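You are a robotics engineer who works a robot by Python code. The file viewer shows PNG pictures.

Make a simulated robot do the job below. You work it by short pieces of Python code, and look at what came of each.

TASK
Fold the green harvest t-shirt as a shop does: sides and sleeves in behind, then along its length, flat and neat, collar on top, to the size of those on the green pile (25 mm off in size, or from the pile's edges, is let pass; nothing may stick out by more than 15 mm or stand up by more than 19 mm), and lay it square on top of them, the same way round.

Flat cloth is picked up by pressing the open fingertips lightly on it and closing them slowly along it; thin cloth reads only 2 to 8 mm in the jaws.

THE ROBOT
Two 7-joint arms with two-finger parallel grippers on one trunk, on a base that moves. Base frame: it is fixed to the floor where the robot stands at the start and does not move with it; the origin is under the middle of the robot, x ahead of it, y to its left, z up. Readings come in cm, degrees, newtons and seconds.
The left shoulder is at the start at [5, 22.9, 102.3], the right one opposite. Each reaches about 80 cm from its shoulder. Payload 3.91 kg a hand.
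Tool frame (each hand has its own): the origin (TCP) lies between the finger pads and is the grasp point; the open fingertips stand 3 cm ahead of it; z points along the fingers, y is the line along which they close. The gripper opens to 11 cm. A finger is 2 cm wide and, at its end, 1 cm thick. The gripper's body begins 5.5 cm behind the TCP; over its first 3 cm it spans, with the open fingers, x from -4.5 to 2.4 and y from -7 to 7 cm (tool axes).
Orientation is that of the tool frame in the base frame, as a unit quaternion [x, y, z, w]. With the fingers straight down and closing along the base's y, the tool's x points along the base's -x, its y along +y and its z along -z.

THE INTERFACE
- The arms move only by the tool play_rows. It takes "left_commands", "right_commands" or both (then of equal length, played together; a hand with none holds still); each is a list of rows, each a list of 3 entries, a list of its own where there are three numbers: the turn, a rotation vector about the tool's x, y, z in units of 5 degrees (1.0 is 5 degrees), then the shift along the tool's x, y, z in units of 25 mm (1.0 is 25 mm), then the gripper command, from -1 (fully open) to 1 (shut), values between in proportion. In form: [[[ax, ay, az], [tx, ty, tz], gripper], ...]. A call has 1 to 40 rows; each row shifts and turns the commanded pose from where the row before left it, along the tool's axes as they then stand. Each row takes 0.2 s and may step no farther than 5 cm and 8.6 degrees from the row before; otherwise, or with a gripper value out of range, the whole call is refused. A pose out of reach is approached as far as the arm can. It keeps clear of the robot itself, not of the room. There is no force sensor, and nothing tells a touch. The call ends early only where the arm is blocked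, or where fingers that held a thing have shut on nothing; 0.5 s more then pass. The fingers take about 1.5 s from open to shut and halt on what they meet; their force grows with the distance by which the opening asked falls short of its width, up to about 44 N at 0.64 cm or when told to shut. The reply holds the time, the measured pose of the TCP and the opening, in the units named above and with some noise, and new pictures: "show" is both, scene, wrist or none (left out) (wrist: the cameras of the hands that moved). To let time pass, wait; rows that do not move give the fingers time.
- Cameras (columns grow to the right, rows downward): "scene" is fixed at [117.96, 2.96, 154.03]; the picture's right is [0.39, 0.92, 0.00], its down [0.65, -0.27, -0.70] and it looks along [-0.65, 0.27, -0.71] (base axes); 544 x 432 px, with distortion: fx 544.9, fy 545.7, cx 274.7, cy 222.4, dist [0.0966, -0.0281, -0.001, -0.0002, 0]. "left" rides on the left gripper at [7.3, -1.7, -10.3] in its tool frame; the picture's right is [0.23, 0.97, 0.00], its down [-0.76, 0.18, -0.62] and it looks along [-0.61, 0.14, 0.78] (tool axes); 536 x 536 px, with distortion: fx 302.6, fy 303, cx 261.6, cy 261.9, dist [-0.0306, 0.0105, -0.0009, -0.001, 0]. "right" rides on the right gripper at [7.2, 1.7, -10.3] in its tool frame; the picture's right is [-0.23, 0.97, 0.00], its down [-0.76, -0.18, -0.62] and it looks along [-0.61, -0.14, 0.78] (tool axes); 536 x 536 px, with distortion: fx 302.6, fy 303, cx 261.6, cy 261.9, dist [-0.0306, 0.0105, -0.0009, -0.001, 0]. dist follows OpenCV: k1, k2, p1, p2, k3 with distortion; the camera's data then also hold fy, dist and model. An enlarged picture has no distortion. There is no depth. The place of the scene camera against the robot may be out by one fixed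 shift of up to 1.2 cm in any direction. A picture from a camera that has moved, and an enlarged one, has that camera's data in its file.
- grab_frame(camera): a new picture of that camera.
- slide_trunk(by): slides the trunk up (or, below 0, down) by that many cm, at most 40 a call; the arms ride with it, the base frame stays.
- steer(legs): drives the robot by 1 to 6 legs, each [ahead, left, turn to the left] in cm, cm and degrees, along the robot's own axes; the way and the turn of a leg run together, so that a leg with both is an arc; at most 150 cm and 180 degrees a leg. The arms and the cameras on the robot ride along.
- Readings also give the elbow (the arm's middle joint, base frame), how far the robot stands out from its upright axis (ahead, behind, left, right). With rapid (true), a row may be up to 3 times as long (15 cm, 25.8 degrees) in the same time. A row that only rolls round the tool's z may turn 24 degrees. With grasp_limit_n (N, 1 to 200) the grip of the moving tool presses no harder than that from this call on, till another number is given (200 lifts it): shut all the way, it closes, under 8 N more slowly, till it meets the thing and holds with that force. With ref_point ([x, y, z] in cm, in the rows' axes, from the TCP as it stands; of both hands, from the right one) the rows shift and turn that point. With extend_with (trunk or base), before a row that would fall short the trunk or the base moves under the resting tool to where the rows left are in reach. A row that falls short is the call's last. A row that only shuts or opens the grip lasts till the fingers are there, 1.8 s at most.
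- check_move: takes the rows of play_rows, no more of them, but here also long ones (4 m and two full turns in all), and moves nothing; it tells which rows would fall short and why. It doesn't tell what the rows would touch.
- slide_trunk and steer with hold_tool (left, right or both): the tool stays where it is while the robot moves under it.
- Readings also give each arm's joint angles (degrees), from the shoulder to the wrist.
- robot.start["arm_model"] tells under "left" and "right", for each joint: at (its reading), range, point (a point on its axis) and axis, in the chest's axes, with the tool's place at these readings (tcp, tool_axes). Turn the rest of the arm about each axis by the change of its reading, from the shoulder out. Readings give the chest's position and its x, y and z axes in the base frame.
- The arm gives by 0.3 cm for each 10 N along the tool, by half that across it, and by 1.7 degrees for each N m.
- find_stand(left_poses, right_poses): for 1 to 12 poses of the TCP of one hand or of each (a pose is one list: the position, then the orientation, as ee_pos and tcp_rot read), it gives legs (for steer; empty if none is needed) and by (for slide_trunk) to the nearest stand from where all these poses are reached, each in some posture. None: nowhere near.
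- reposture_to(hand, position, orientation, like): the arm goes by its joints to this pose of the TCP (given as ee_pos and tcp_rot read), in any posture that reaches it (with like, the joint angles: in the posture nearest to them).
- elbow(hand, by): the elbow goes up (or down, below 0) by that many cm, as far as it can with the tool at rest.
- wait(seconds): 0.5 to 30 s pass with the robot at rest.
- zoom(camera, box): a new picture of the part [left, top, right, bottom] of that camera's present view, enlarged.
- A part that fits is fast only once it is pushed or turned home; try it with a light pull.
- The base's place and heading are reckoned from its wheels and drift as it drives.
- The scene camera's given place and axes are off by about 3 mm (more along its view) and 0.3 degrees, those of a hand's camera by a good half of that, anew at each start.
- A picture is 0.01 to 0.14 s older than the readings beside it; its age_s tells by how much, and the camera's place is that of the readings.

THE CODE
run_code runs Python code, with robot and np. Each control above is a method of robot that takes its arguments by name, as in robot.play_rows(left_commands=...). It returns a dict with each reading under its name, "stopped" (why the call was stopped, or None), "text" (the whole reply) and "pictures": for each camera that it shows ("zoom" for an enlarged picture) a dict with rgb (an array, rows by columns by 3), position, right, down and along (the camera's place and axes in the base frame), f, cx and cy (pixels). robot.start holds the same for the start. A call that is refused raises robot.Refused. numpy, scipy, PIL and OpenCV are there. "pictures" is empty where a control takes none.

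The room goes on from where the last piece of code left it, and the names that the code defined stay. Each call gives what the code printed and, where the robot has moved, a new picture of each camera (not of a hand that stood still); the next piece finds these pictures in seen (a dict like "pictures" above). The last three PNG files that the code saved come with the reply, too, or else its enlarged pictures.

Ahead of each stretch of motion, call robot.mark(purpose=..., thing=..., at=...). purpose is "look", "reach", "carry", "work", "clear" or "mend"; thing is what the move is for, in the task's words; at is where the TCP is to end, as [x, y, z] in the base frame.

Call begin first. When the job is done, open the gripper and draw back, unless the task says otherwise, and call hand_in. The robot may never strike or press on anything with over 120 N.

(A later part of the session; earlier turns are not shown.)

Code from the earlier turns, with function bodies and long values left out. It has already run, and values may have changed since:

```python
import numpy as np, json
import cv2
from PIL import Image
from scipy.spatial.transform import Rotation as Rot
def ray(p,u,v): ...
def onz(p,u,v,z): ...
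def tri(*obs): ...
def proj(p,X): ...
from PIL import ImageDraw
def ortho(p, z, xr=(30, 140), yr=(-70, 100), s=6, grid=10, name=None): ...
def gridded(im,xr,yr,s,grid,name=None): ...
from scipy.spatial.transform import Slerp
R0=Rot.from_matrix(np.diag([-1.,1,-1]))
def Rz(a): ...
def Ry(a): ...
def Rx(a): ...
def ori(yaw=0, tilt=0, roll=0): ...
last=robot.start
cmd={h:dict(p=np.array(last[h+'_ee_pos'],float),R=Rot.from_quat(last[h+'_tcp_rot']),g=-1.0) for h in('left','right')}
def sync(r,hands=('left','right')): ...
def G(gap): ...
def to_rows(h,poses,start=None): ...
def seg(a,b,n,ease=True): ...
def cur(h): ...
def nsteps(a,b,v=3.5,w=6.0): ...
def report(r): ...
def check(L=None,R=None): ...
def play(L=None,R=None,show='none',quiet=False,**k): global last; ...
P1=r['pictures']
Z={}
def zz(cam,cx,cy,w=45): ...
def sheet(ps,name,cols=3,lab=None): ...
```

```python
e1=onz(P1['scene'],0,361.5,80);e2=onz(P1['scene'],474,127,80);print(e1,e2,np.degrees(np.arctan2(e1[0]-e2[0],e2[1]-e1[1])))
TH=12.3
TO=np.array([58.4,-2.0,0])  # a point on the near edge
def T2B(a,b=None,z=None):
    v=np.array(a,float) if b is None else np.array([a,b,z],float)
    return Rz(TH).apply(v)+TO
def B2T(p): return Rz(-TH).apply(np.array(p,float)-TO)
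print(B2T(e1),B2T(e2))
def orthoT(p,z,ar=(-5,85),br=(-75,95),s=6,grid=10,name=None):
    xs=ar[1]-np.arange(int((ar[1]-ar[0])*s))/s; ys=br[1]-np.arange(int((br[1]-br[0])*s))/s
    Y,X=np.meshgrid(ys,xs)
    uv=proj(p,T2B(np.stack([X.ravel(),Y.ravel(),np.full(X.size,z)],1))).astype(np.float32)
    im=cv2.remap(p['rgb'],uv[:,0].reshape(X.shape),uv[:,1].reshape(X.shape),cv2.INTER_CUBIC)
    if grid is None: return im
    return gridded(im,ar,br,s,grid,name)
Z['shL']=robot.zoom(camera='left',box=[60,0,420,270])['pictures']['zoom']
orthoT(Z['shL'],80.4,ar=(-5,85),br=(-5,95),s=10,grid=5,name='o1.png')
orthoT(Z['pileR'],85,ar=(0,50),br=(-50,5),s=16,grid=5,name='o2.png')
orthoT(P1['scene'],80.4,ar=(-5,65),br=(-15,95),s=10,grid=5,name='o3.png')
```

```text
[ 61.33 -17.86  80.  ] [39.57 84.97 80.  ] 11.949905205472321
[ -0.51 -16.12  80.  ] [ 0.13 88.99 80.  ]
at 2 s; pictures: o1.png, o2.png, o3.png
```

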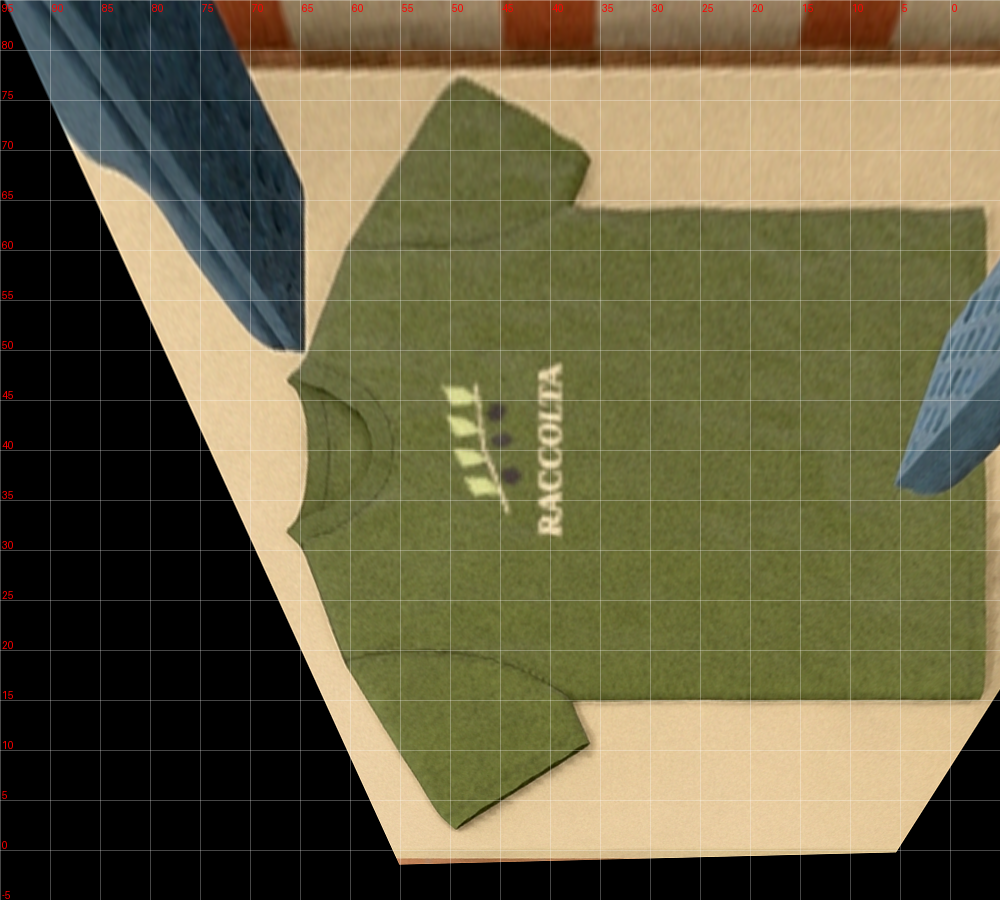

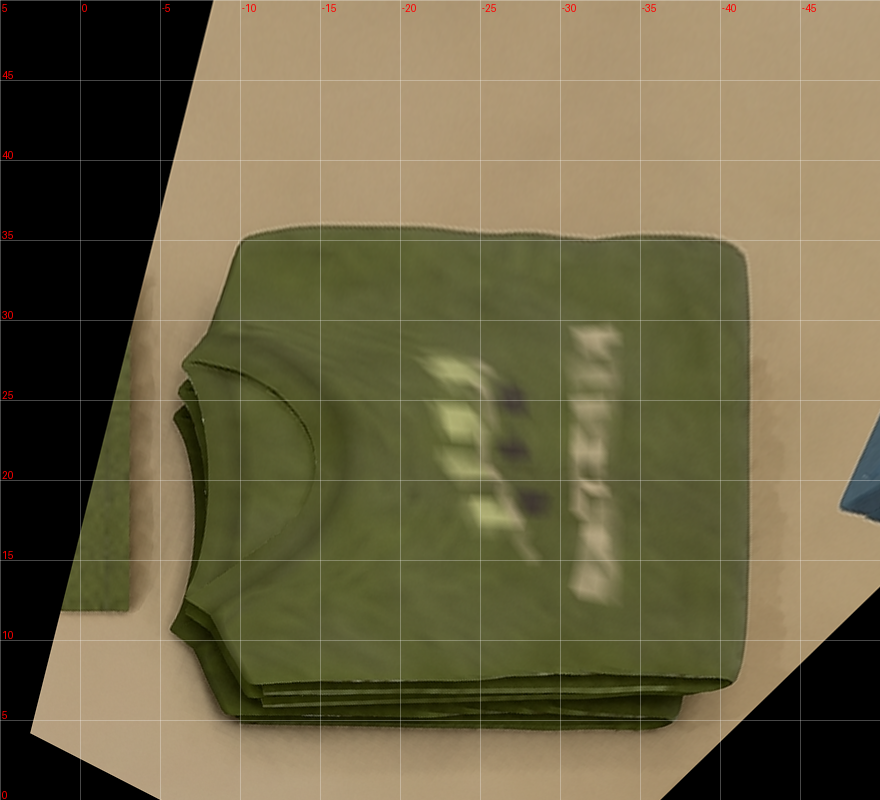

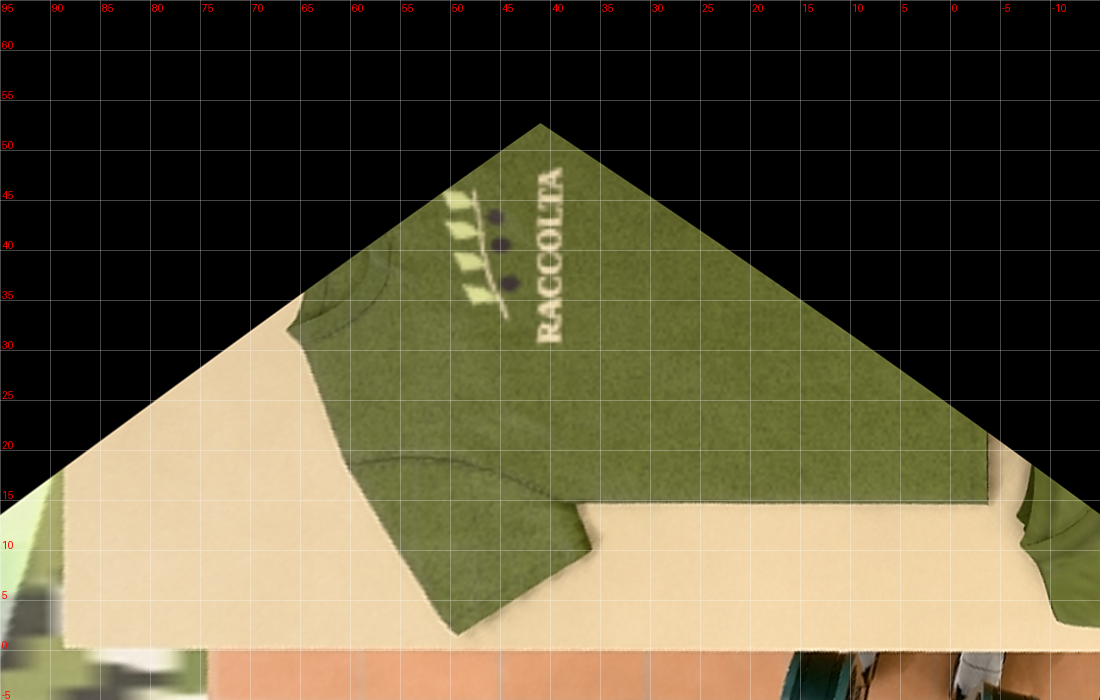

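```python
AM=robot.start['arm_model']
def fk(h,q,full=False):
    m=AM[h];Rm=np.eye(3);t=np.zeros(3);pts=[];axs=[]
    for i in range(7):
        ax=np.array(m['axis'][i]);ax=ax/np.linalg.norm(ax);pt=np.array(m['point'][i])
        pts.append(Rm@pt+t);axs.append(Rm@ax)
        Ri=Rot.from_rotvec(ax*np.radians(q[i]-m['at'][i])).as_matrix()
        t=Rm@(pt-Ri@pt)+t;Rm=Rm@Ri
    p=Rm@np.array(m['tcp'])+t;Rt=Rm@np.array(m['tool_axes']).T
    return (p,Rt,np.array(pts),np.array(axs)) if full else (p,Rt)
for h in('left','right'):
    p,Rt=fk(h,last[h+'_joint angles']);print(p+np.array(last['chest position']),Rot.from_matrix(Rt).as_quat(),last[h+'_ee_pos'],last[h+'_tcp_rot'])
def ik(h,p,R,q0,it=60,center=0.15):
    rg=np.array(AM[h]['range']);q=np.array(q0,float);mid=rg.mean(1);half=(rg[:,1]-rg[:,0])/2
    for k in range(it):
        pp,Rt,pts,axs=fk(h,q,True)
        e=np.r_[p-pp,20*Rot.from_matrix(R.as_matrix()@Rt.T).as_rotvec()]
        J=np.vstack([np.cross(axs,pp-pts).T,20*axs.T])
        Ji=J.T@np.linalg.inv(J@J.T+1.0*np.eye(6))
        u=(q-mid)/half
        dq=Ji@e+(np.eye(7)-np.linalg.pinv(J)@J)@(-center*u**5*(k<it-8))
        dq*=min(1,0.3/max(1e-9,np.abs(dq).max()))
        q=np.clip(q+np.degrees(dq),rg[:,0]+1,rg[:,1]-1)
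    return q,np.linalg.norm(e),np.min(np.minimum(q-rg[:,0],rg[:,1]-q)),pts[3]
def sim(h,poses,D,B,zc,q0,head=0,verbose=True):
    q=q0;prev=None;out=[]
    for (pt,Rt) in poses:
        p=Rz(-head).apply(np.array(pt,float)-np.array([-D,B,zc]));Rt=Rz(-head)*Rt
        if prev is not None:
            for a,b,_ in seg((prev[0],prev[1],0),(p,Rt,0),4)[:-1]: q,e,m,el=ik(h,a,b,q,15)
        q,e,m,el=ik(h,p,Rt,q,40);prev=(p,Rt);out.append((q,e,m))
        if verbose: print(h,pt,'q',q.round(0),'e',round(e,1),'marg',round(m),'elb',(el+[0,0,zc]).round(0))
    return out
def o2(yaw,lean): return Ry(-lean)*Rz(yaw)*R0   # table frame; lean>0: fingers point away from the robot
for zc in(108,118):
  for h,b,yw in(('left',60,-90),('right',-1,90)):
    p,Rt=fk(h,last[h+'_joint angles'])
    st=(p+np.array([-22,29.5,zc]),Rot.from_matrix(Rt))
    sim(h,[st,([25.6,b,95],o2(yw,0)),([25.6,b,83],o2(yw,0)),([44,b,111],o2(yw,25)),([6,b,83],o2(yw,40)),([35,b,90],o2(yw,0)),([35,b,83],o2(yw,0)),([11,b,108],o2(yw,0)),([35,b,83],o2(yw,-15))],22,29.5,zc,last[h+'_joint angles'])
```

```text
[ 42.01  33.95 126.06] [0.   0.98 0.   0.22] [41.97, 33.93, 126.08] [0.001, 0.977, 0.001, 0.215]
[ 42.05  -8.03 127.97] [ 0.    0.98 -0.    0.19] [42.05, -8.0, 128.0] [0.0, 0.982, -0.001, 0.189]
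left [ 20.    63.45 131.75] q [ -14.  137.   54.   73.  122. -102.   21.] e 0.0 marg 10 elb [ 12.  43. 131.]
left [25.6, 60, 95] q [-47. 133.  40.  96. 117. -73. -57.] e 0.0 marg 14 elb [ 22.  45. 122.]
left [25.6, 60, 83] q [-60. 137.  34.  96. 112. -56. -55.] e 0.0 marg 6 elb [ 26.  43. 118.]
left [44, 60, 111] q [-59. 146.  66.  49. 108. -77. -74.] e 3.9 marg 1 elb [ 28.  39. 121.]
left [6, 60, 83] q [-44.  28.  24. 143.  28. -75. -73.] e 11.1 marg 1 elb [-13.  38.  87.]
left [35, 60, 90] q [ 83.  41. -76.  69.  82. -97. -64.] e 0.0 marg 18 elb [ 29.  42. 106.]
left [35, 60, 83] q [ 81.  41. -86.  68.  85. -86. -64.] e 0.0 marg 29 elb [ 29.  42. 104.]
left [11, 60, 108] q [ 126.   70.  -92.  118.  117. -112.  -37.] e 0.0 marg 3 elb [ 15.  51. 115.]
left [35, 60, 83] q [ 85.  30. -94.  45.  96. -97. -74.] e 0.0 marg 18 elb [ 33.  37. 105.]
right [ 20.04  21.47 133.66] q [ 148.   14.  -96.   60.  -60.  110. -130.] e 0.0 marg 5 elb [ 21. -28. 134.]
right [25.6, -1, 95] q [  92.   57.  -82.   96.  -88.   99. -171.] e 20.7 marg 1 elb [ 24. -48. 109.]
right [25.6, -1, 83] q [  89.   57. -100.   96.  -92.   80. -171.] e 20.7 marg 1 elb [ 24. -48. 107.]
right [44, -1, 111] q [ 112.   32.  -92.   49.  -90.   85. -171.] e 28.4 marg 1 elb [ 30. -38. 118.]
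right [6, -1, 83] q [  30.  106.  -77.  143. -163.   53. -171.] e 14.9 marg 1 elb [  2. -53. 114.]
right [35, -1, 90] q [  90.   42.  -89.   69.  -90.   92. -171.] e 25.2 marg 1 elb [ 29. -42. 108.]
right [35, -1, 83] q [  86.   42.  -95.   68.  -90.   82. -171.] e 25.3 marg 1 elb [ 29. -42. 106.]
right [11, -1, 108] q [  86.   62.  -45.  115.  -65.  114. -171.] e 15.1 marg 1 elb [ 21. -50. 109.]
right [35, -1, 83] q [  82.   30.  -87.   46.  -90.   99. -171.] e 28.9 marg 1 elb [ 33. -37. 104.]
left [ 20.    63.45 141.75] q [ -14.  137.   54.   73.  122. -102.   21.] e 0.0 marg 10 elb [ 12.  43. 141.]
left [25.6, 60, 95] q [-57. 136.  35.  97. 112. -59. -55.] e 0.0 marg 9 elb [ 25.  44. 129.]
left [25.6, 60, 83] q [-65. 146.  23.  90. 118. -37. -58.] e 5.0 marg 1 elb [ 29.  40. 127.]
left [44, 60, 111] q [-62. 146.  54.  61. 111. -62. -68.] e 0.4 marg 1 elb [ 29.  39. 130.]
left [6, 60, 83] q [-65. 117.   1. 142. -22. -64.  39.] e 6.8 marg 1 elb [ 19.  50. 122.]
left [35, 60, 90] q [-65. 146.  32.  68. -50.  55. 108.] e 7.9 marg 1 elb [ 30.  39. 128.]
left [35, 60, 83] q [-65. 146.  27.  66. -46.  46. 105.] e 15.1 marg 1 elb [ 30.  39. 127.]
left [11, 60, 108] q [-10. 126.  14. 128. -60.  71. 130.] e 0.0 marg 16 elb [ 10.  48. 136.]
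left [35, 60, 83] q [-65. 146.  29.  53. -36.  66.  96.] e 21.0 marg 1 elb [ 30.  39. 127.]
right [ 20.04  21.47 143.66] q [ 148.   14.  -96.   60.  -60.  110. -130.] e 0.0 marg 5 elb [ 21. -28. 144.]
right [25.6, -1, 95] q [  91.   57.  -98.   97.  -91.   83. -171.] e 20.7 marg 1 elb [ 23. -48. 118.]
right [25.6, -1, 83] q [  87.   51. -115.   90.  -92.   62. -171.] e 20.7 marg 1 elb [ 26. -46. 116.]
right [44, -1, 111] q [ 105.   38.  -98.   62.  -90.   73. -171.] e 26.1 marg 1 elb [ 30. -40. 124.]
right [6, -1, 83] q [  49.   87. -111.  143. -163.   60. -171.] e 13.9 marg 1 elb [  7. -54. 115.]
right [35, -1, 90] q [  85.   41.  -99.   66.  -88.   77. -171.] e 25.5 marg 1 elb [ 30. -42. 116.]
right [35, -1, 83] q [  77.   37.  -99.   60.  -91.   70. -171.] e 26.2 marg 1 elb [ 30. -40. 112.]
right [11, -1, 108] q [  90.   76.  -70.  128.  -78.  105. -171.] e 15.8 marg 1 elb [ 14. -53. 119.]
right [35, -1, 83] q [  74.   24.  -90.   33.  -90.   88. -171.] e 31.2 marg 1 elb [ 33. -34. 110.]
at 2 s; pictures: none, as the robot has not moved
```

```python
rng=np.random.default_rng(0)
def sols(h,pt,Rt,D,B,zc,n=40,head=0):
    rg=np.array(AM[h]['range']);res=[]
    p=Rz(-head).apply(np.array(pt,float)-np.array([-D,B,zc]));Rt=Rz(-head)*Rt
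    for i in range(n):
        q,e,m,el=ik(h,p,Rt,rng.uniform(rg[:,0],rg[:,1]),70)
        if e<0.2 and not any(np.abs(q-r[0]).max()<25 for r in res): res.append((q,m,el))
    for q,m,el in sorted(res,key=lambda r:-r[1]): print(h,q.round(0),round(m),el.round(0))
    return res
for h,b,yw in(('left',60,-90),('right',-1,90)):
    s_=sols(h,[25.6,b,97],o2(yw,0),22,29.5,116,25)
for h,b,yw,q0 in(('left',60,-90,[70,50,-76,90,82,-90,-64]),('right',-1,90,[70,50,-76,90,82,-90,-64])):
    sim(h,[([25.6,b,97],o2(yw,0)),([25.6,b,83],o2(yw,0)),([42,b,111],o2(yw,25)),([8,b,83],o2(yw,30)),([36,b,92],o2(yw,0)),([36,b,83],o2(yw,0)),([12,b,108],o2(yw,5)),([36,b,83],o2(yw,-10))],22,29.5,116,q0)
```

```text
left [ 85.  58. -83.  97.  88. -93. -50.] 22 [23. 48. -1.]
left [ 83.  57. -81.  97. -93.  94. 129.] 21 [23. 48. -2.]
left [-53. 134.  37.  97. 114. -64. -56.] 13 [24. 44. 12.]
left [-50. 138.  31.  97. -61.  61. 122.] 9 [24. 43. 14.]
right [ 95.  58. -96.  97.  92. -87. -50.] 28 [ 23. -48.   1.]
right [ 86.  58. -85.  97. -92.  92. 130.] 23 [ 23. -48.  -1.]
right [-53. 134.  37.  97. 114. -64. -56.] 13 [ 24. -44.  12.]
right [-50. 138.  31.  97. -61.  61. 122.] 9 [ 24. -43.  14.]
left [25.6, 60, 97] q [ 87.  58. -86.  97.  88. -92. -50.] e 0.0 marg 23 elb [ 23.  48. 115.]
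left [25.6, 60, 83] q [ 69.  54. -86.  91.  77. -77. -52.] e 0.0 marg 38 elb [ 23.  47. 109.]
left [42, 60, 111] q [ 98.  41. -81.  67.  79. -84. -64.] e 0.0 marg 31 elb [ 29.  42. 120.]
left [8, 60, 83] q [ 40.  87. -87. 141.  16. -56.  -9.] e 0.0 marg 3 elb [  7.  54. 113.]
left [36, 60, 92] q [ 81.  39. -82.  64.  83. -88. -66.] e 0.0 marg 27 elb [ 30.  41. 112.]
left [36, 60, 83] q [ 71.  36. -82.  58.  79. -79. -68.] e 0.0 marg 36 elb [ 30.  40. 108.]
left [12, 60, 108] q [ 104.   77.  -82.  128.  103. -102.  -37.] e 0.0 marg 13 elb [ 14.  53. 119.]
left [36, 60, 83] q [ 75.  27. -87.  41.  87. -87. -77.] e 0.0 marg 28 elb [ 32.  35. 109.]
right [25.6, -1, 97] q [ 87.  58. -86.  97.  88. -92. -50.] e 0.0 marg 23 elb [ 23. -48. 115.]
right [25.6, -1, 83] q [ 69.  54. -86.  91.  77. -77. -52.] e 0.0 marg 38 elb [ 23. -47. 109.]
right [42, -1, 111] q [ 98.  41. -81.  67.  79. -84. -64.] e 0.0 marg 31 elb [ 29. -42. 120.]
right [8, -1, 83] q [ 40.  87. -87. 141.  16. -56.  -9.] e 0.0 marg 3 elb [  7. -54. 113.]
right [36, -1, 92] q [ 81.  40. -82.  64.  83. -88. -66.] e 0.0 marg 27 elb [ 30. -41. 112.]
right [36, -1, 83] q [ 71.  36. -82.  58.  79. -79. -68.] e 0.0 marg 36 elb [ 30. -40. 108.]
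right [12, -1, 108] q [ 104.   77.  -82.  128.  102. -102.  -37.] e 0.0 marg 13 elb [ 14. -53. 119.]
right [36, -1, 83] q [ 75.  27. -87.  41.  87. -87. -77.] e 0.0 marg 28 elb [ 32. -35. 109.]
at 2 s; pictures: none, as the robot has not moved
```

```python
def leg_to(xy,head,frm=None):
    x,y,h=frm if frm is not None else last['robot x, y, heading']
    d=Rz(-h).apply([xy[0]-x,xy[1]-y,0])[:2];t=np.radians(head-h)
    if abs(t)>1e-4:
        V=np.array([[np.sin(t),-(1-np.cos(t))],[1-np.cos(t),np.sin(t)]])/t;d=np.linalg.solve(V,d)
    return [float(d[0]),float(d[1]),float(head-h)]
robot.mark(purpose="reach",thing="green harvest t-shirt",at=list(map(float,T2B(25.6,60,97))))
last=robot.slide_trunk(by=14);sync(last)
lg=leg_to(T2B(-22,29.5,0),TH);print(lg,T2B(-22,29.5,0))
last=robot.steer(legs=[lg]);sync(last);report(last)
print(B2T(last['chest position']),last['chest axes'])
```

```text
[33.090675569549965, 18.965681778240366, 12.200000000000001] [30.62 22.14  0.  ]
t 6.7 stopped None
left [63.9, 64.39, 140.05] err [0. 0. 0.] 0.0 gap 11.0 q [-8.2, 140.8, 40.8, 73.2, 130.2, -97.1, 17.6] elb [31.2, 64.79, 140.6]
right [73.07, 23.49, 142.03] err [0. 0. 0.] 0.0 gap 11.0 q [152.9, 12.9, -104.5, 60.5, -53.2, 106.0, -132.4] elb [55.6, -0.91, 143.3]
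base [30.73, 22.16, 12.9] chest [30.43, 22.08, 116.23] out [44.0, 30.0, 48.0, 35.0]
[-22.2   29.49 116.23] [[0.9757, 0.2192, 0.0009], [-0.2192, 0.9757, 0.0004], [-0.0008, -0.0006, 1.0]]
at 7 s; pictures: scene, right, left
```

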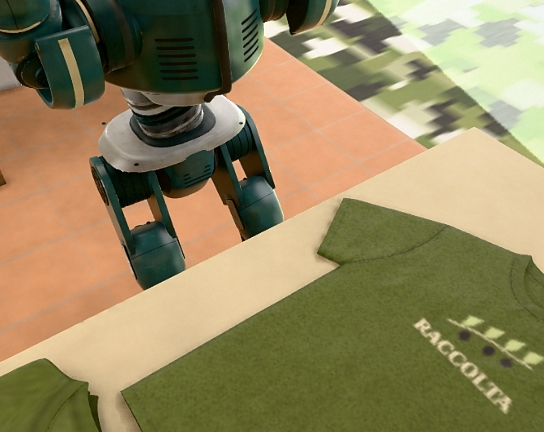

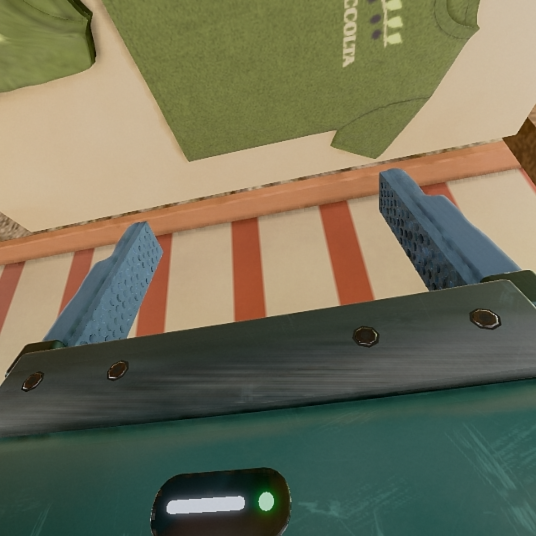

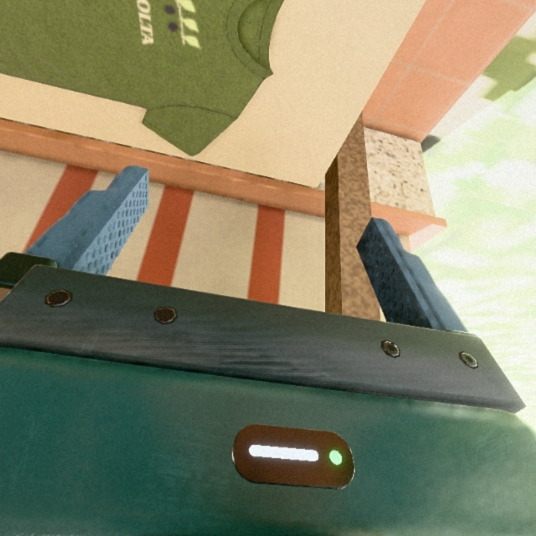

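```python
P2=dict(seen)
def oT(yaw,lean=0,side=0): # table frame. lean>0: fingers point away from the robot; side>0: fingers point to the left
    return Rz(TH)*Rx(side)*Ry(-lean)*Rz(yaw)*R0
def fl(v): return [float(x) for x in v]
robot.mark(purpose="reach",thing="green harvest t-shirt, shoulder on the near fold line",at=fl(T2B(25.4,60,99)))
last=robot.reposture_to(hand='left',position=fl(T2B(25.4,60,99)),orientation=fl(oT(-90).as_quat()),like=[85,58,-83,97,88,-93,-50]);sync(last);print(last['stopped'])
robot.mark(purpose="reach",thing="green harvest t-shirt, hem on the near fold line",at=fl(T2B(25.4,-1,99)))
last=robot.reposture_to(hand='right',position=fl(T2B(25.4,-1,99)),orientation=fl(oT(90).as_quat()),like=[85,58,-83,97,88,-93,-50]);sync(last);report(last)
def grab(c): return robot.grab_frame(camera=c)['pictures'][c]
P3={c:grab(c) for c in('left','right','scene')}
orthoT(P3['left'],80.3,ar=(0,55),br=(25,80),s=16,grid=5,name='o1.png')
orthoT(P3['right'],80.3,ar=(0,55),br=(-20,35),s=16,grid=5,name='o2.png')
```

```text
None
t 16.3 stopped None
left [70.51, 62.06, 99.01] err [0. 0. 0.] 0.0 gap 11.0 q [83.6, 56.7, -78.5, 97.0, 87.4, -96.5, -50.4] elb [43.11, 73.88, 114.7]
right [83.48, 2.4, 98.97] err [0. 0. 0.] 0.0 gap 11.0 q [84.5, 58.4, -79.8, 98.0, 88.0, -95.6, -50.3] elb [63.39, -19.91, 115.02]
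base [30.77, 22.2, 12.9] chest [30.52, 22.15, 116.35] out [55.0, 30.0, 54.0, 55.0]
at 16 s; pictures: scene, right, left, o1.png, o2.png
```

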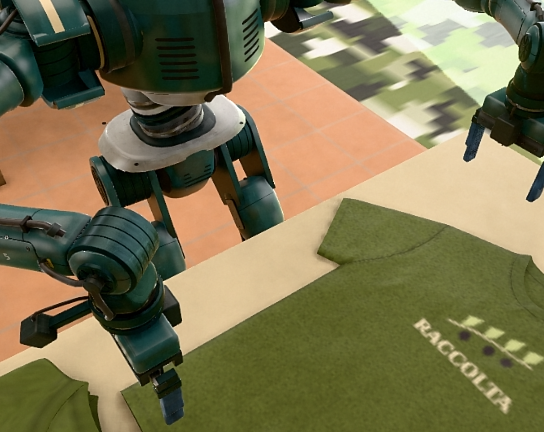

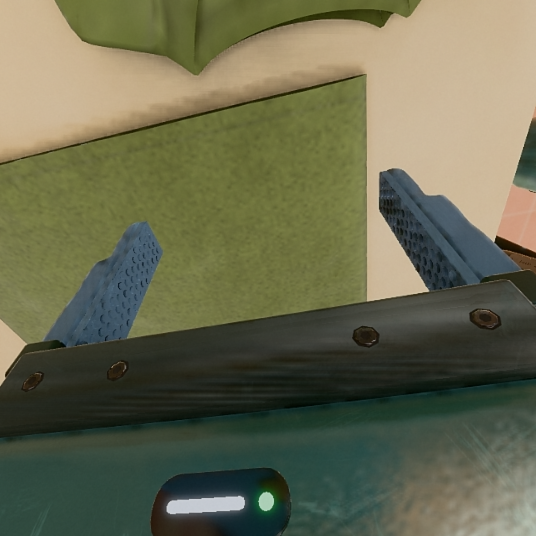

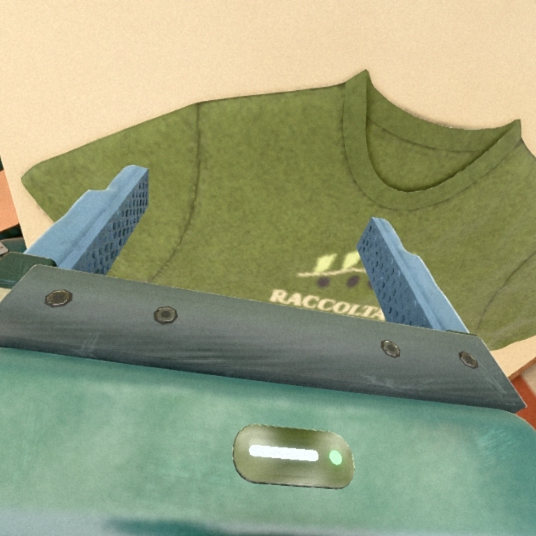

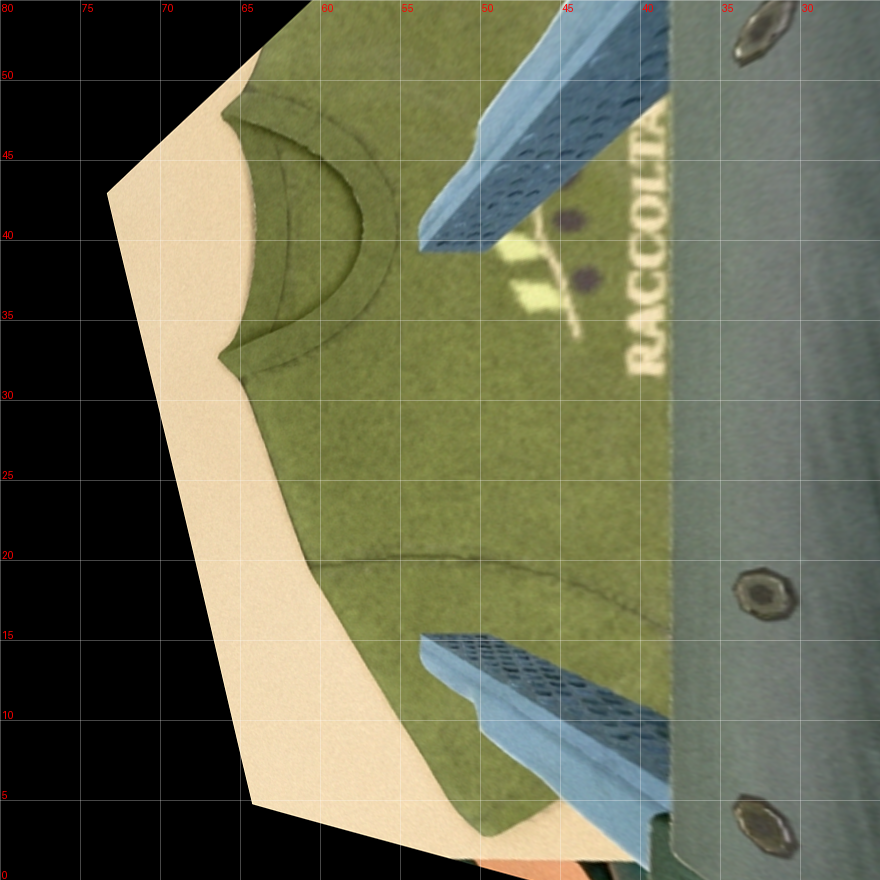

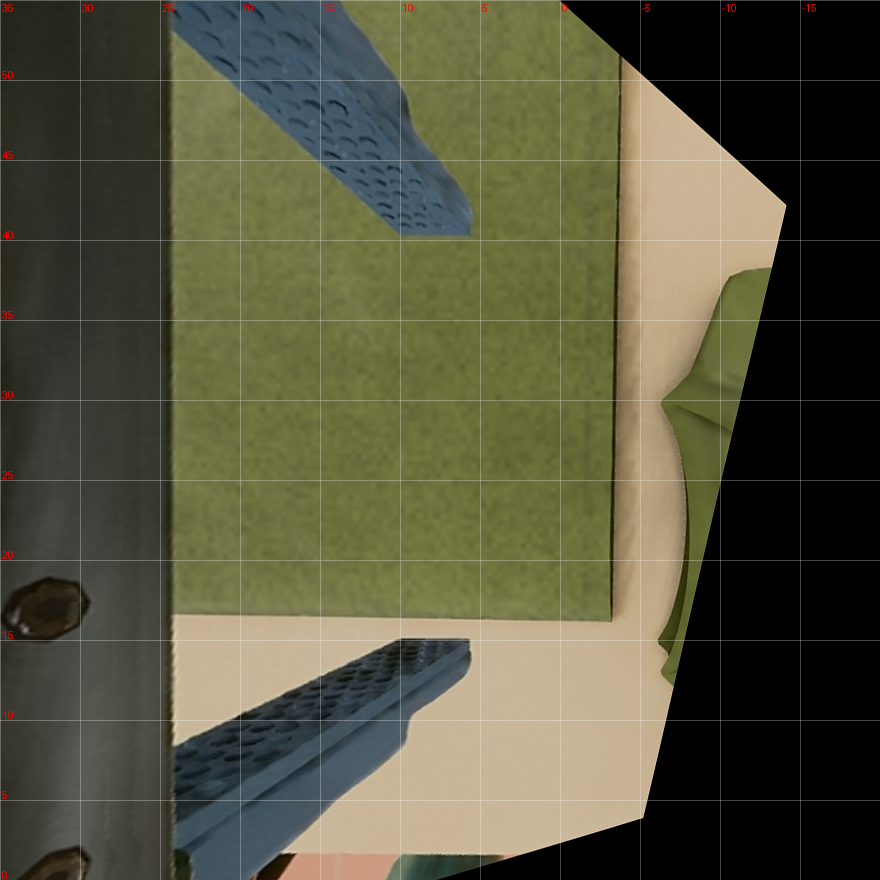

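```python
def W(a,b,z,R,gap): return (T2B(a,b,z),R,G(gap))
def both(Ls,Rs,v=3.0,w=6.0,nmin=1):
    L=[];R=[];a=cur('left');b=cur('right')
    for l,r in zip(Ls,Rs):
        n=max(nsteps(a,l,v,w),nsteps(b,r,v,w),nmin)
        L+=seg(a,l,n);R+=seg(b,r,n);a,b=l,r
    return L,R
robot.mark(purpose="reach",thing="green harvest t-shirt, near fold line at shoulder and hem",at=fl(T2B(25.95,60.2,83.2)))
L,R=both([W(25.95,60.2,84.2,oT(-90),5.5)],[W(26.6,-1.3,84.2,oT(90),5.5)],v=2.2)
r=play(L,R,show='both');P4=r['pictures']
orthoT(P4['left'],80.3,ar=(12,42),br=(45,72),s=24,grid=5,name='o1.png')
orthoT(P4['right'],80.3,ar=(12,42),br=(-12,15),s=24,grid=5,name='o2.png')
```

```text
t 18.2 stopped None
left [70.83, 62.34, 84.16] err [-0.1  -0.01 -0.04] 0.2 gap 5.46 q [69.6, 53.7, -85.2, 90.7, 77.7, -78.7, -52.8] elb [43.49, 73.0, 109.49]
right [84.52, 2.36, 84.17] err [-0.15 -0.04 -0.03] 0.4 gap 5.46 q [69.3, 54.1, -84.5, 89.5, 78.1, -78.8, -53.9] elb [63.81, -18.4, 109.49]
base [30.77, 22.2, 12.9] chest [30.52, 22.15, 116.33] out [54.0, 30.0, 53.0, 53.0]
at 18 s; pictures: scene, right, left, o1.png, o2.png
```

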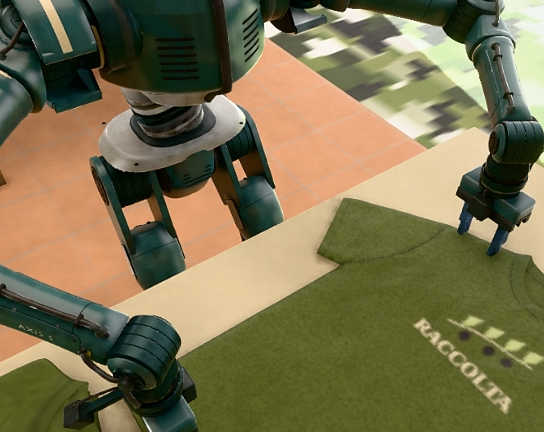

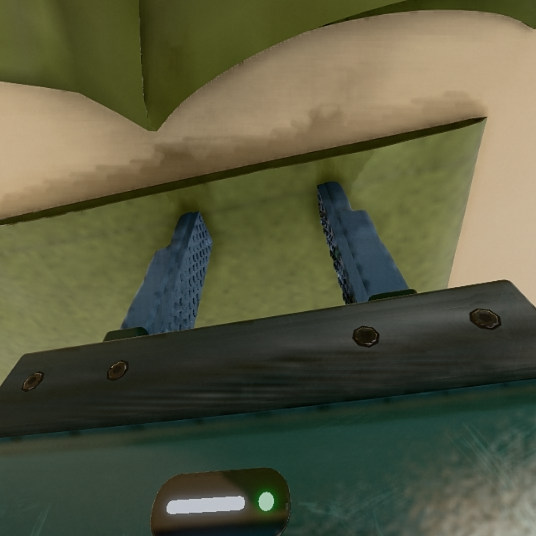

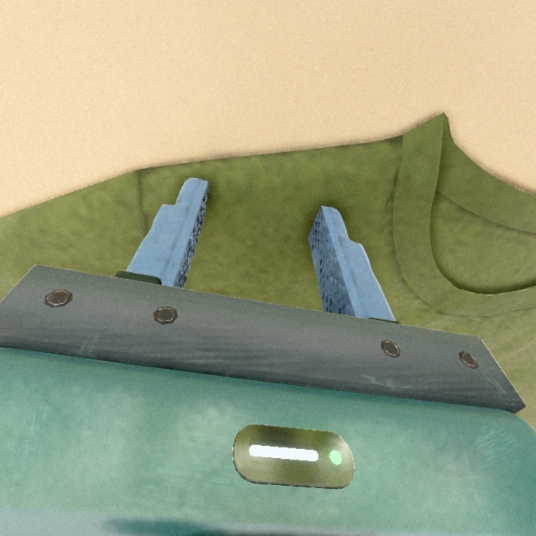

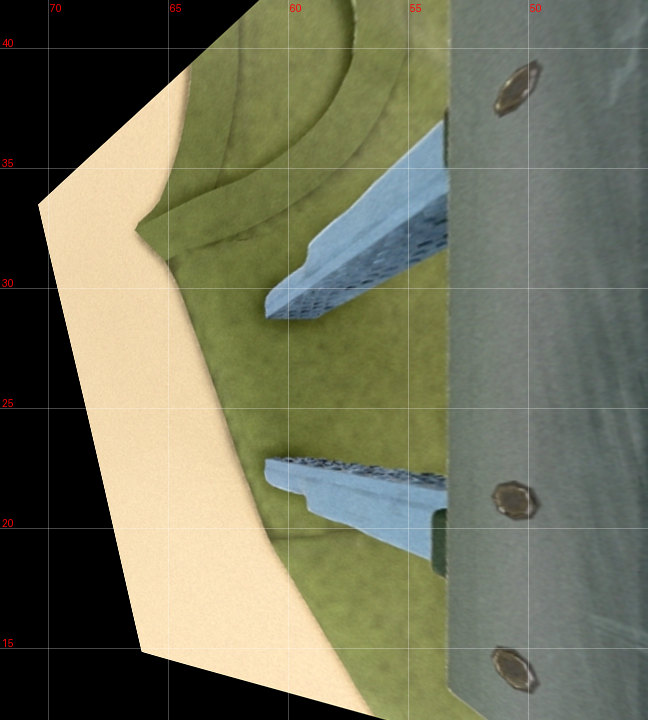

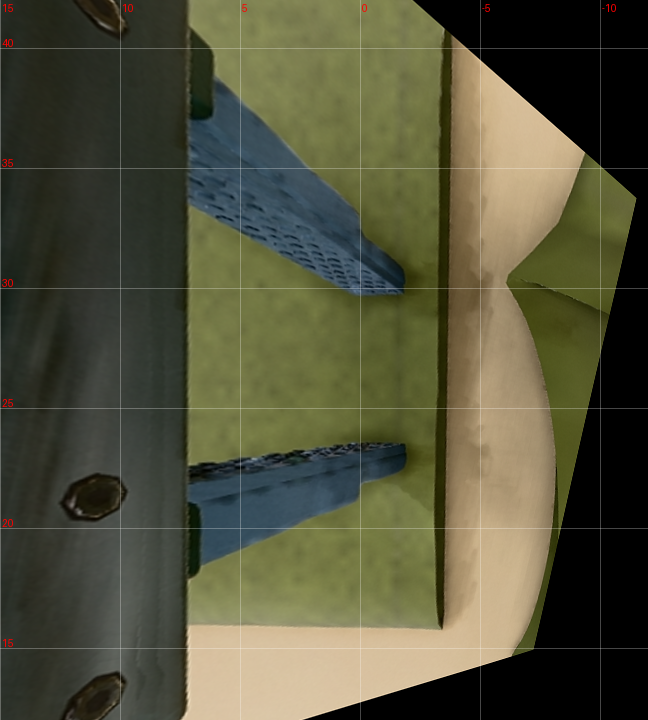

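```python
for a,b in[((P3['right'],366,74.5),(P4['right'],486,117)),((P3['left'],366,69),(P4['left'],444,113)),((P3['left'],199,102),(P4['left'],137,170)),((P3['right'],198,73),(P4['right'],153,130))]:
    X,e=tri(a,b);print(B2T(X),e)
z1=robot.zoom(camera='right',box=[280,90,500,260])['pictures']['zoom']
z2=robot.zoom(camera='left',box=[120,100,460,300])['pictures']['zoom']
```

```text
[16.19 -3.39 80.77] [np.float64(0.19), np.float64(0.19)]
[32.94 66.35 79.54] [np.float64(0.04), np.float64(0.04)]
[19.7  60.91 80.71] [np.float64(0.06), np.float64(0.06)]
[29.   -6.68 83.66] [np.float64(0.08), np.float64(0.08)]
at 18 s; pictures: 025_zoom.png, 026_zoom.png
```

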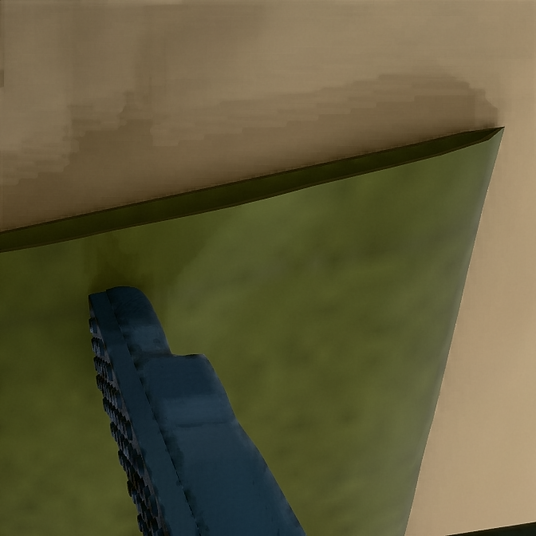

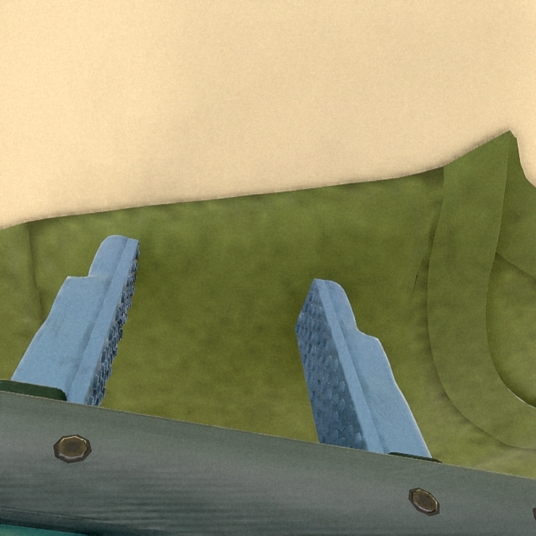

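```python
def press(zfirst,zmin,step=0.25,thr=0.13,hands=('left','right')):
    tz=dict(zfirst);done={h:False for h in hands}
    while True:
        T={}
        for h in hands:
            c=cur(h);p=c[0].copy();p[2]=tz[h];T[h]=seg(c,(p,c[1],c[2]),max(1,int(np.ceil((c[0][2]-tz[h])/0.5))),False)
        n=max(len(t) for t in T.values())
        for h in T: T[h]+= [T[h][-1]]*(n-len(T[h]))
        r=play(T.get('left'),T.get('right'),quiet=True)
        e={h:round(r[h+'_ee_pos'][2]-tz[h],2) for h in hands};print({h:round(tz[h],2) for h in hands},e)
        if r['stopped']: return r
        for h in hands:
            if e[h]>=thr or tz[h]-step<zmin: done[h]=True
            if not done[h]: tz[h]-=step
        if all(done.values()): return r
r=press({'left':83.2,'right':83.4},82.2)
report(r)
```

```text
{'left': 83.2, 'right': 83.4} {'left': 0.03, 'right': 0.26}
{'left': 82.95, 'right': 83.4} {'left': 0.16, 'right': 0.27}
t 19.6 stopped None
left [70.85, 62.4, 83.11] err [-0.08  0.05  0.16] 0.2 gap 5.46 q [68.5, 53.2, -85.4, 89.7, 77.0, -77.4, -53.1] elb [43.61, 72.81, 109.12]
right [84.56, 2.41, 83.67] err [-0.11  0.01  0.27] 0.4 gap 5.46 q [68.7, 53.8, -84.7, 89.2, 77.3, -78.1, -53.8] elb [63.79, -18.21, 109.31]
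base [30.77, 22.2, 12.9] chest [30.47, 22.16, 116.33] out [54.0, 30.0, 53.0, 53.0]
at 20 s; pictures: scene, right, left
```

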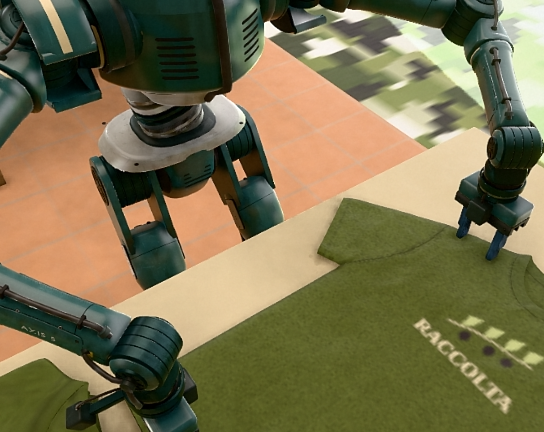

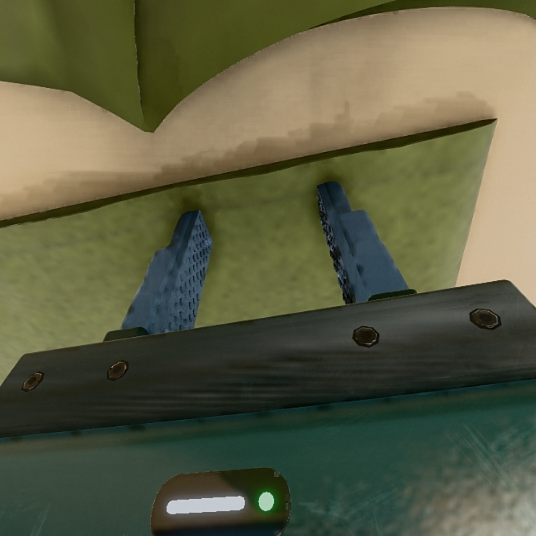

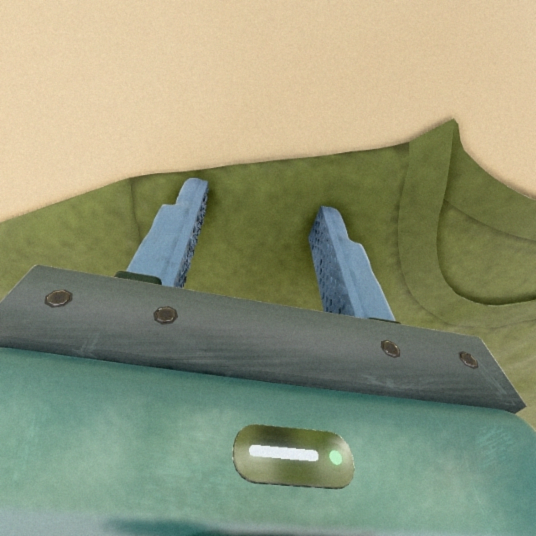

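```python
def pinch(g0,hands=('left','right'),step=0.55):
    gs=[g for g in np.arange(g0-step,1.0,-step)]+[0.0]
    T={h:[(cmd[h]['p'].copy(),cmd[h]['R'],G(g)) for g in gs] for h in hands}
    return play(T.get('left'),T.get('right'))
robot.mark(purpose="work",thing="green harvest t-shirt, pinch the near fold line",at=fl(cmd['left']['p']))
r=pinch(5.5)
z1=robot.zoom(camera='right',box=[150,90,390,330])['pictures']['zoom']
z2=robot.zoom(camera='left',box=[140,90,380,330])['pictures']['zoom']
```

```text
t 27.9 stopped None
left [70.89, 62.33, 83.12] err [-0.04 -0.02  0.17] 0.3 gap 0.39 q [68.4, 53.2, -85.3, 89.8, 76.9, -77.3, -53.1] elb [43.61, 72.81, 109.12]
right [84.61, 2.45, 83.64] err [-0.06  0.05  0.24] 0.2 gap 0.36 q [68.6, 53.7, -84.5, 89.2, 77.1, -78.1, -53.5] elb [63.79, -18.2, 109.2]
base [30.77, 22.2, 12.9] chest [30.49, 22.15, 116.32] out [54.0, 30.0, 53.0, 53.0]
at 28 s; pictures: scene, right, left, 031_zoom.png, 032_zoom.png
```

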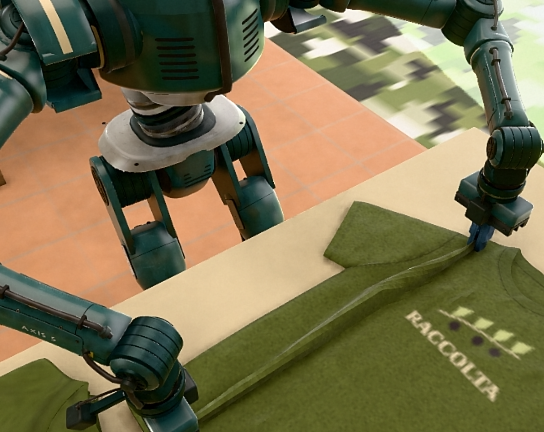

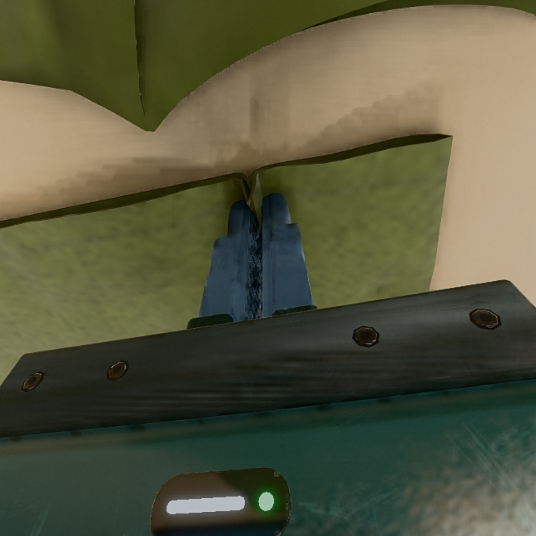

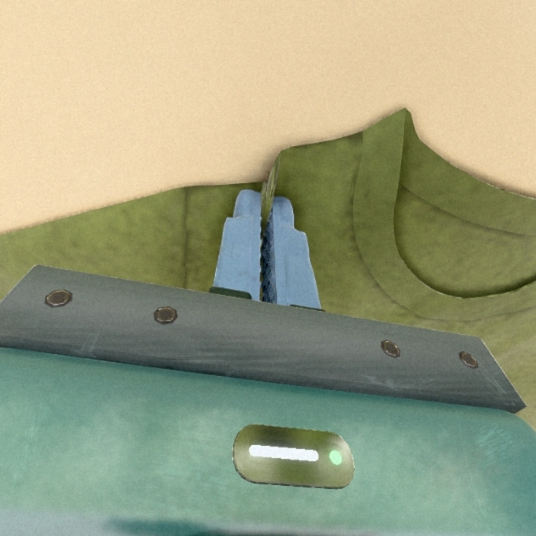

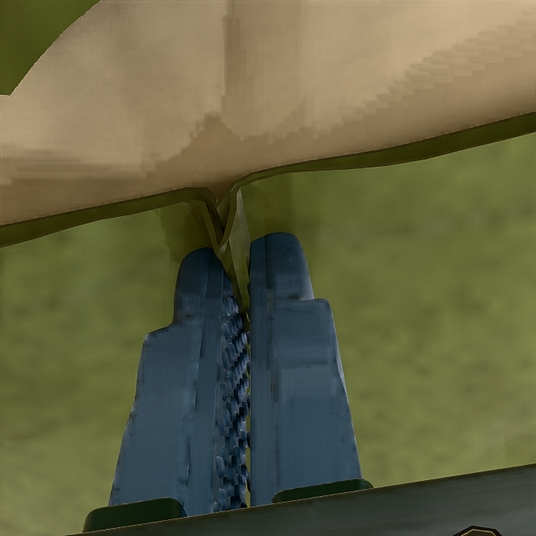

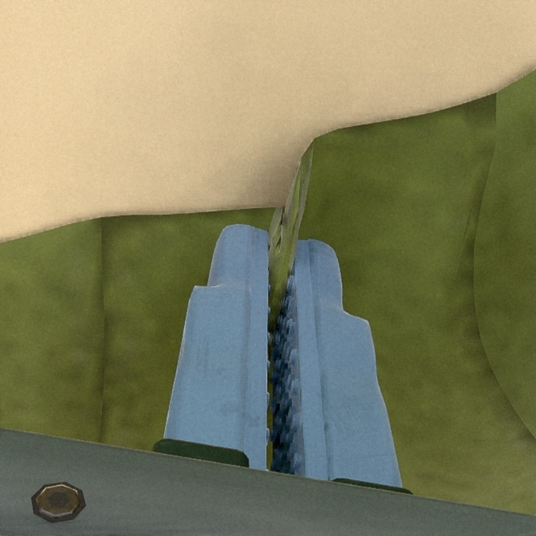

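```python
def spline(h,keys,ns):
    # keys: list of poses after the present one; ns: rows per leg; smooth through the keys
    from scipy.interpolate import PchipInterpolator
    K=[cur(h)]+keys;t=np.r_[0,np.cumsum(ns)];tt=np.arange(1,t[-1]+1)
    P=PchipInterpolator(t,np.array([k[0] for k in K]))(tt);S=Slerp(t,Rot.concatenate([k[1] for k in K]))(tt);g=np.interp(tt,t,[k[2] for k in K])
    return [(P[i],S[i],float(g[i])) for i in range(len(tt))]
robot.mark(purpose="work",thing="green harvest t-shirt, fold the near side and sleeve in behind",at=fl(T2B(44,60.5,108.5)))
L=spline('left',[W(27,60.3,86,oT(-90,0),0),W(34,60.5,98,oT(-90,8),0),W(44,60.5,108.5,oT(-90,15),0)],[3,7,8])
R=spline('right',[W(27.6,-1.4,86.5,oT(90,0),0),W(34.6,-1.6,98.5,oT(90,8),0),W(44.6,-1.6,109,oT(90,15),0)],[3,7,8])
print(robot.check_move(left_commands=to_rows('left',L),right_commands=to_rows('right',R))['text'])
r=play(L,R)
```

```text
every row is in reach
t 32.5 stopped None
left [88.46, 66.35, 108.45] err [-0.04 -0.13 -0.05] 0.3 gap 0.39 q [96.5, 29.4, -78.3, 45.5, 79.5, -90.0, -75.2] elb [54.5, 64.91, 119.51]
right [102.3, 5.99, 108.89] err [-0.02  0.05 -0.11] 0.6 gap 0.36 q [96.9, 28.6, -77.5, 42.0, 78.5, -90.8, -77.4] elb [70.5, -5.69, 119.71]
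base [30.77, 22.2, 12.9] chest [30.53, 22.19, 115.92] out [70.0, 30.0, 43.0, 42.0]
at 33 s; pictures: scene, right, left
```

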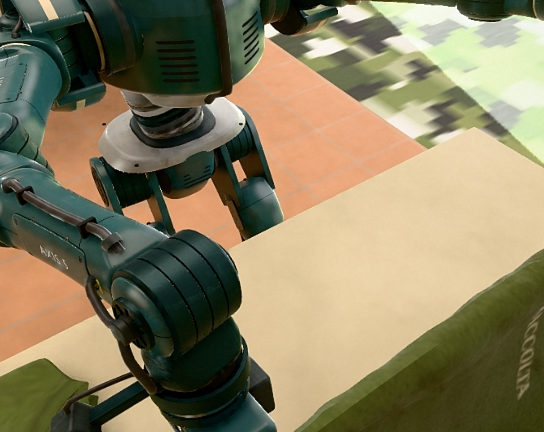

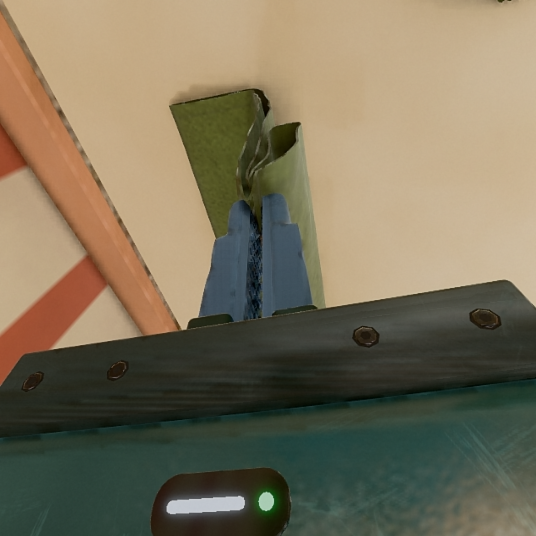

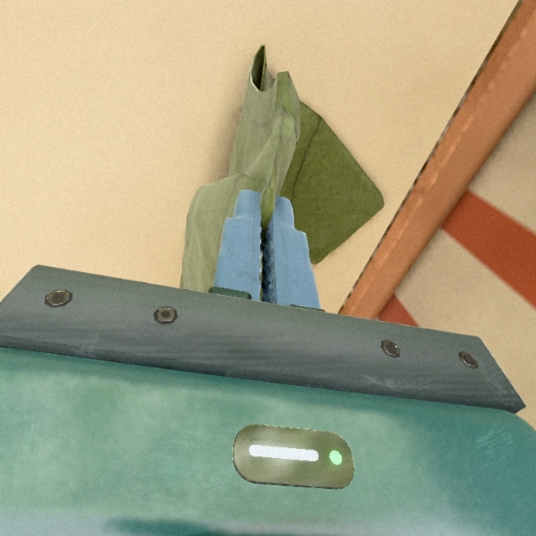

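```python
z1=robot.zoom(camera='right',box=[140,70,390,320])['pictures']['zoom']
z2=robot.zoom(camera='left',box=[140,40,410,310])['pictures']['zoom']
for nm,p in(('R',z1),('L',z2)):
    print(nm,B2T(p['position']),[ (pt,proj(p,T2B(*pt))[0].round(0)) for pt in[(44,49,84),(40,49,82),(42,36,92),(42,-3,98)]])
```

```text
R [ 40.34  -8.83 118.5 ] [((44, 49, 84), array([449., 645.])), ((40, 49, 82), array([493., 631.])), ((42, 36, 92), array([465., 650.])), ((42, -3, 98), array([425., 118.]))]
L [ 39.55  67.67 117.88] [((44, 49, 84), array([103., 319.])), ((40, 49, 82), array([ 35., 299.])), ((42, 36, 92), array([ 66., 554.])), ((42, -3, 98), array([ 51., 859.]))]
at 34 s; pictures: 037_zoom.png, 038_zoom.png
```

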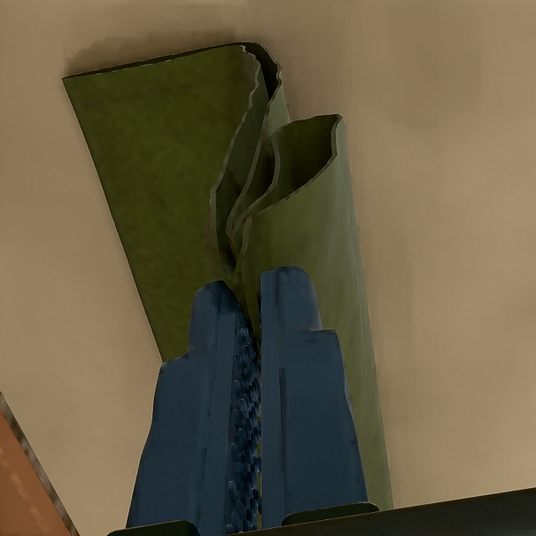

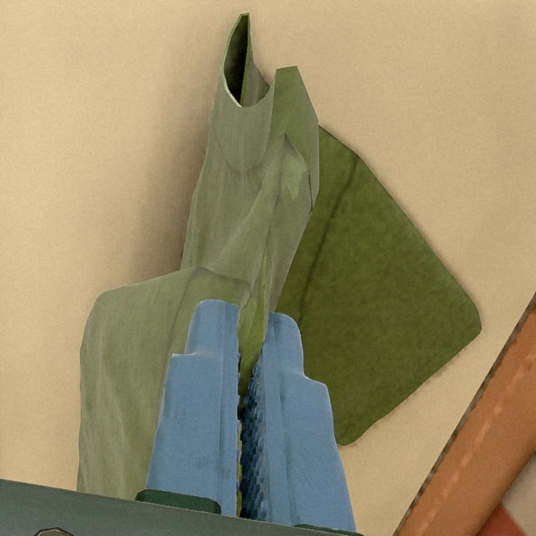

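```python
robot.mark(purpose="work",thing="green harvest t-shirt, fold the near side and sleeve in behind",at=fl(T2B(9.3,60.5,83.9)))
ks=[(36,103.3,17),(24,93.5,22),(14.5,86.3,28),(9.3,83.9,30)];ns=[6,8,7,5]
L=spline('left',[W(a,60.5,z,oT(-90,l),0) for a,z,l in ks],ns)
R=spline('right',[W(a+0.4,-1.6,z+0.5,oT(90,l),0) for a,z,l in ks],ns)
c=robot.check_move(left_commands=to_rows('left',L),right_commands=to_rows('right',R))['text'];print(c)
if 'every row' in c: r=play(L,R)
```

```text
every row is in reach
t 39.4 stopped None
left [54.58, 59.14, 83.93] err [-0.02  0.05  0.03] 0.4 gap 0.39 q [49.4, 86.5, -92.5, 139.8, 21.2, -54.9, -12.9] elb [26.5, 76.31, 113.9]
right [68.08, -1.61, 84.46] err [-0.14 -0.11  0.06] 0.2 gap 0.36 q [49.5, 88.2, -92.0, 140.3, 21.8, -54.4, -13.0] elb [49.4, -28.7, 114.51]
base [30.77, 22.2, 12.9] chest [30.55, 22.19, 116.45] out [34.0, 30.0, 60.0, 60.0]
at 39 s; pictures: scene, right, left
```

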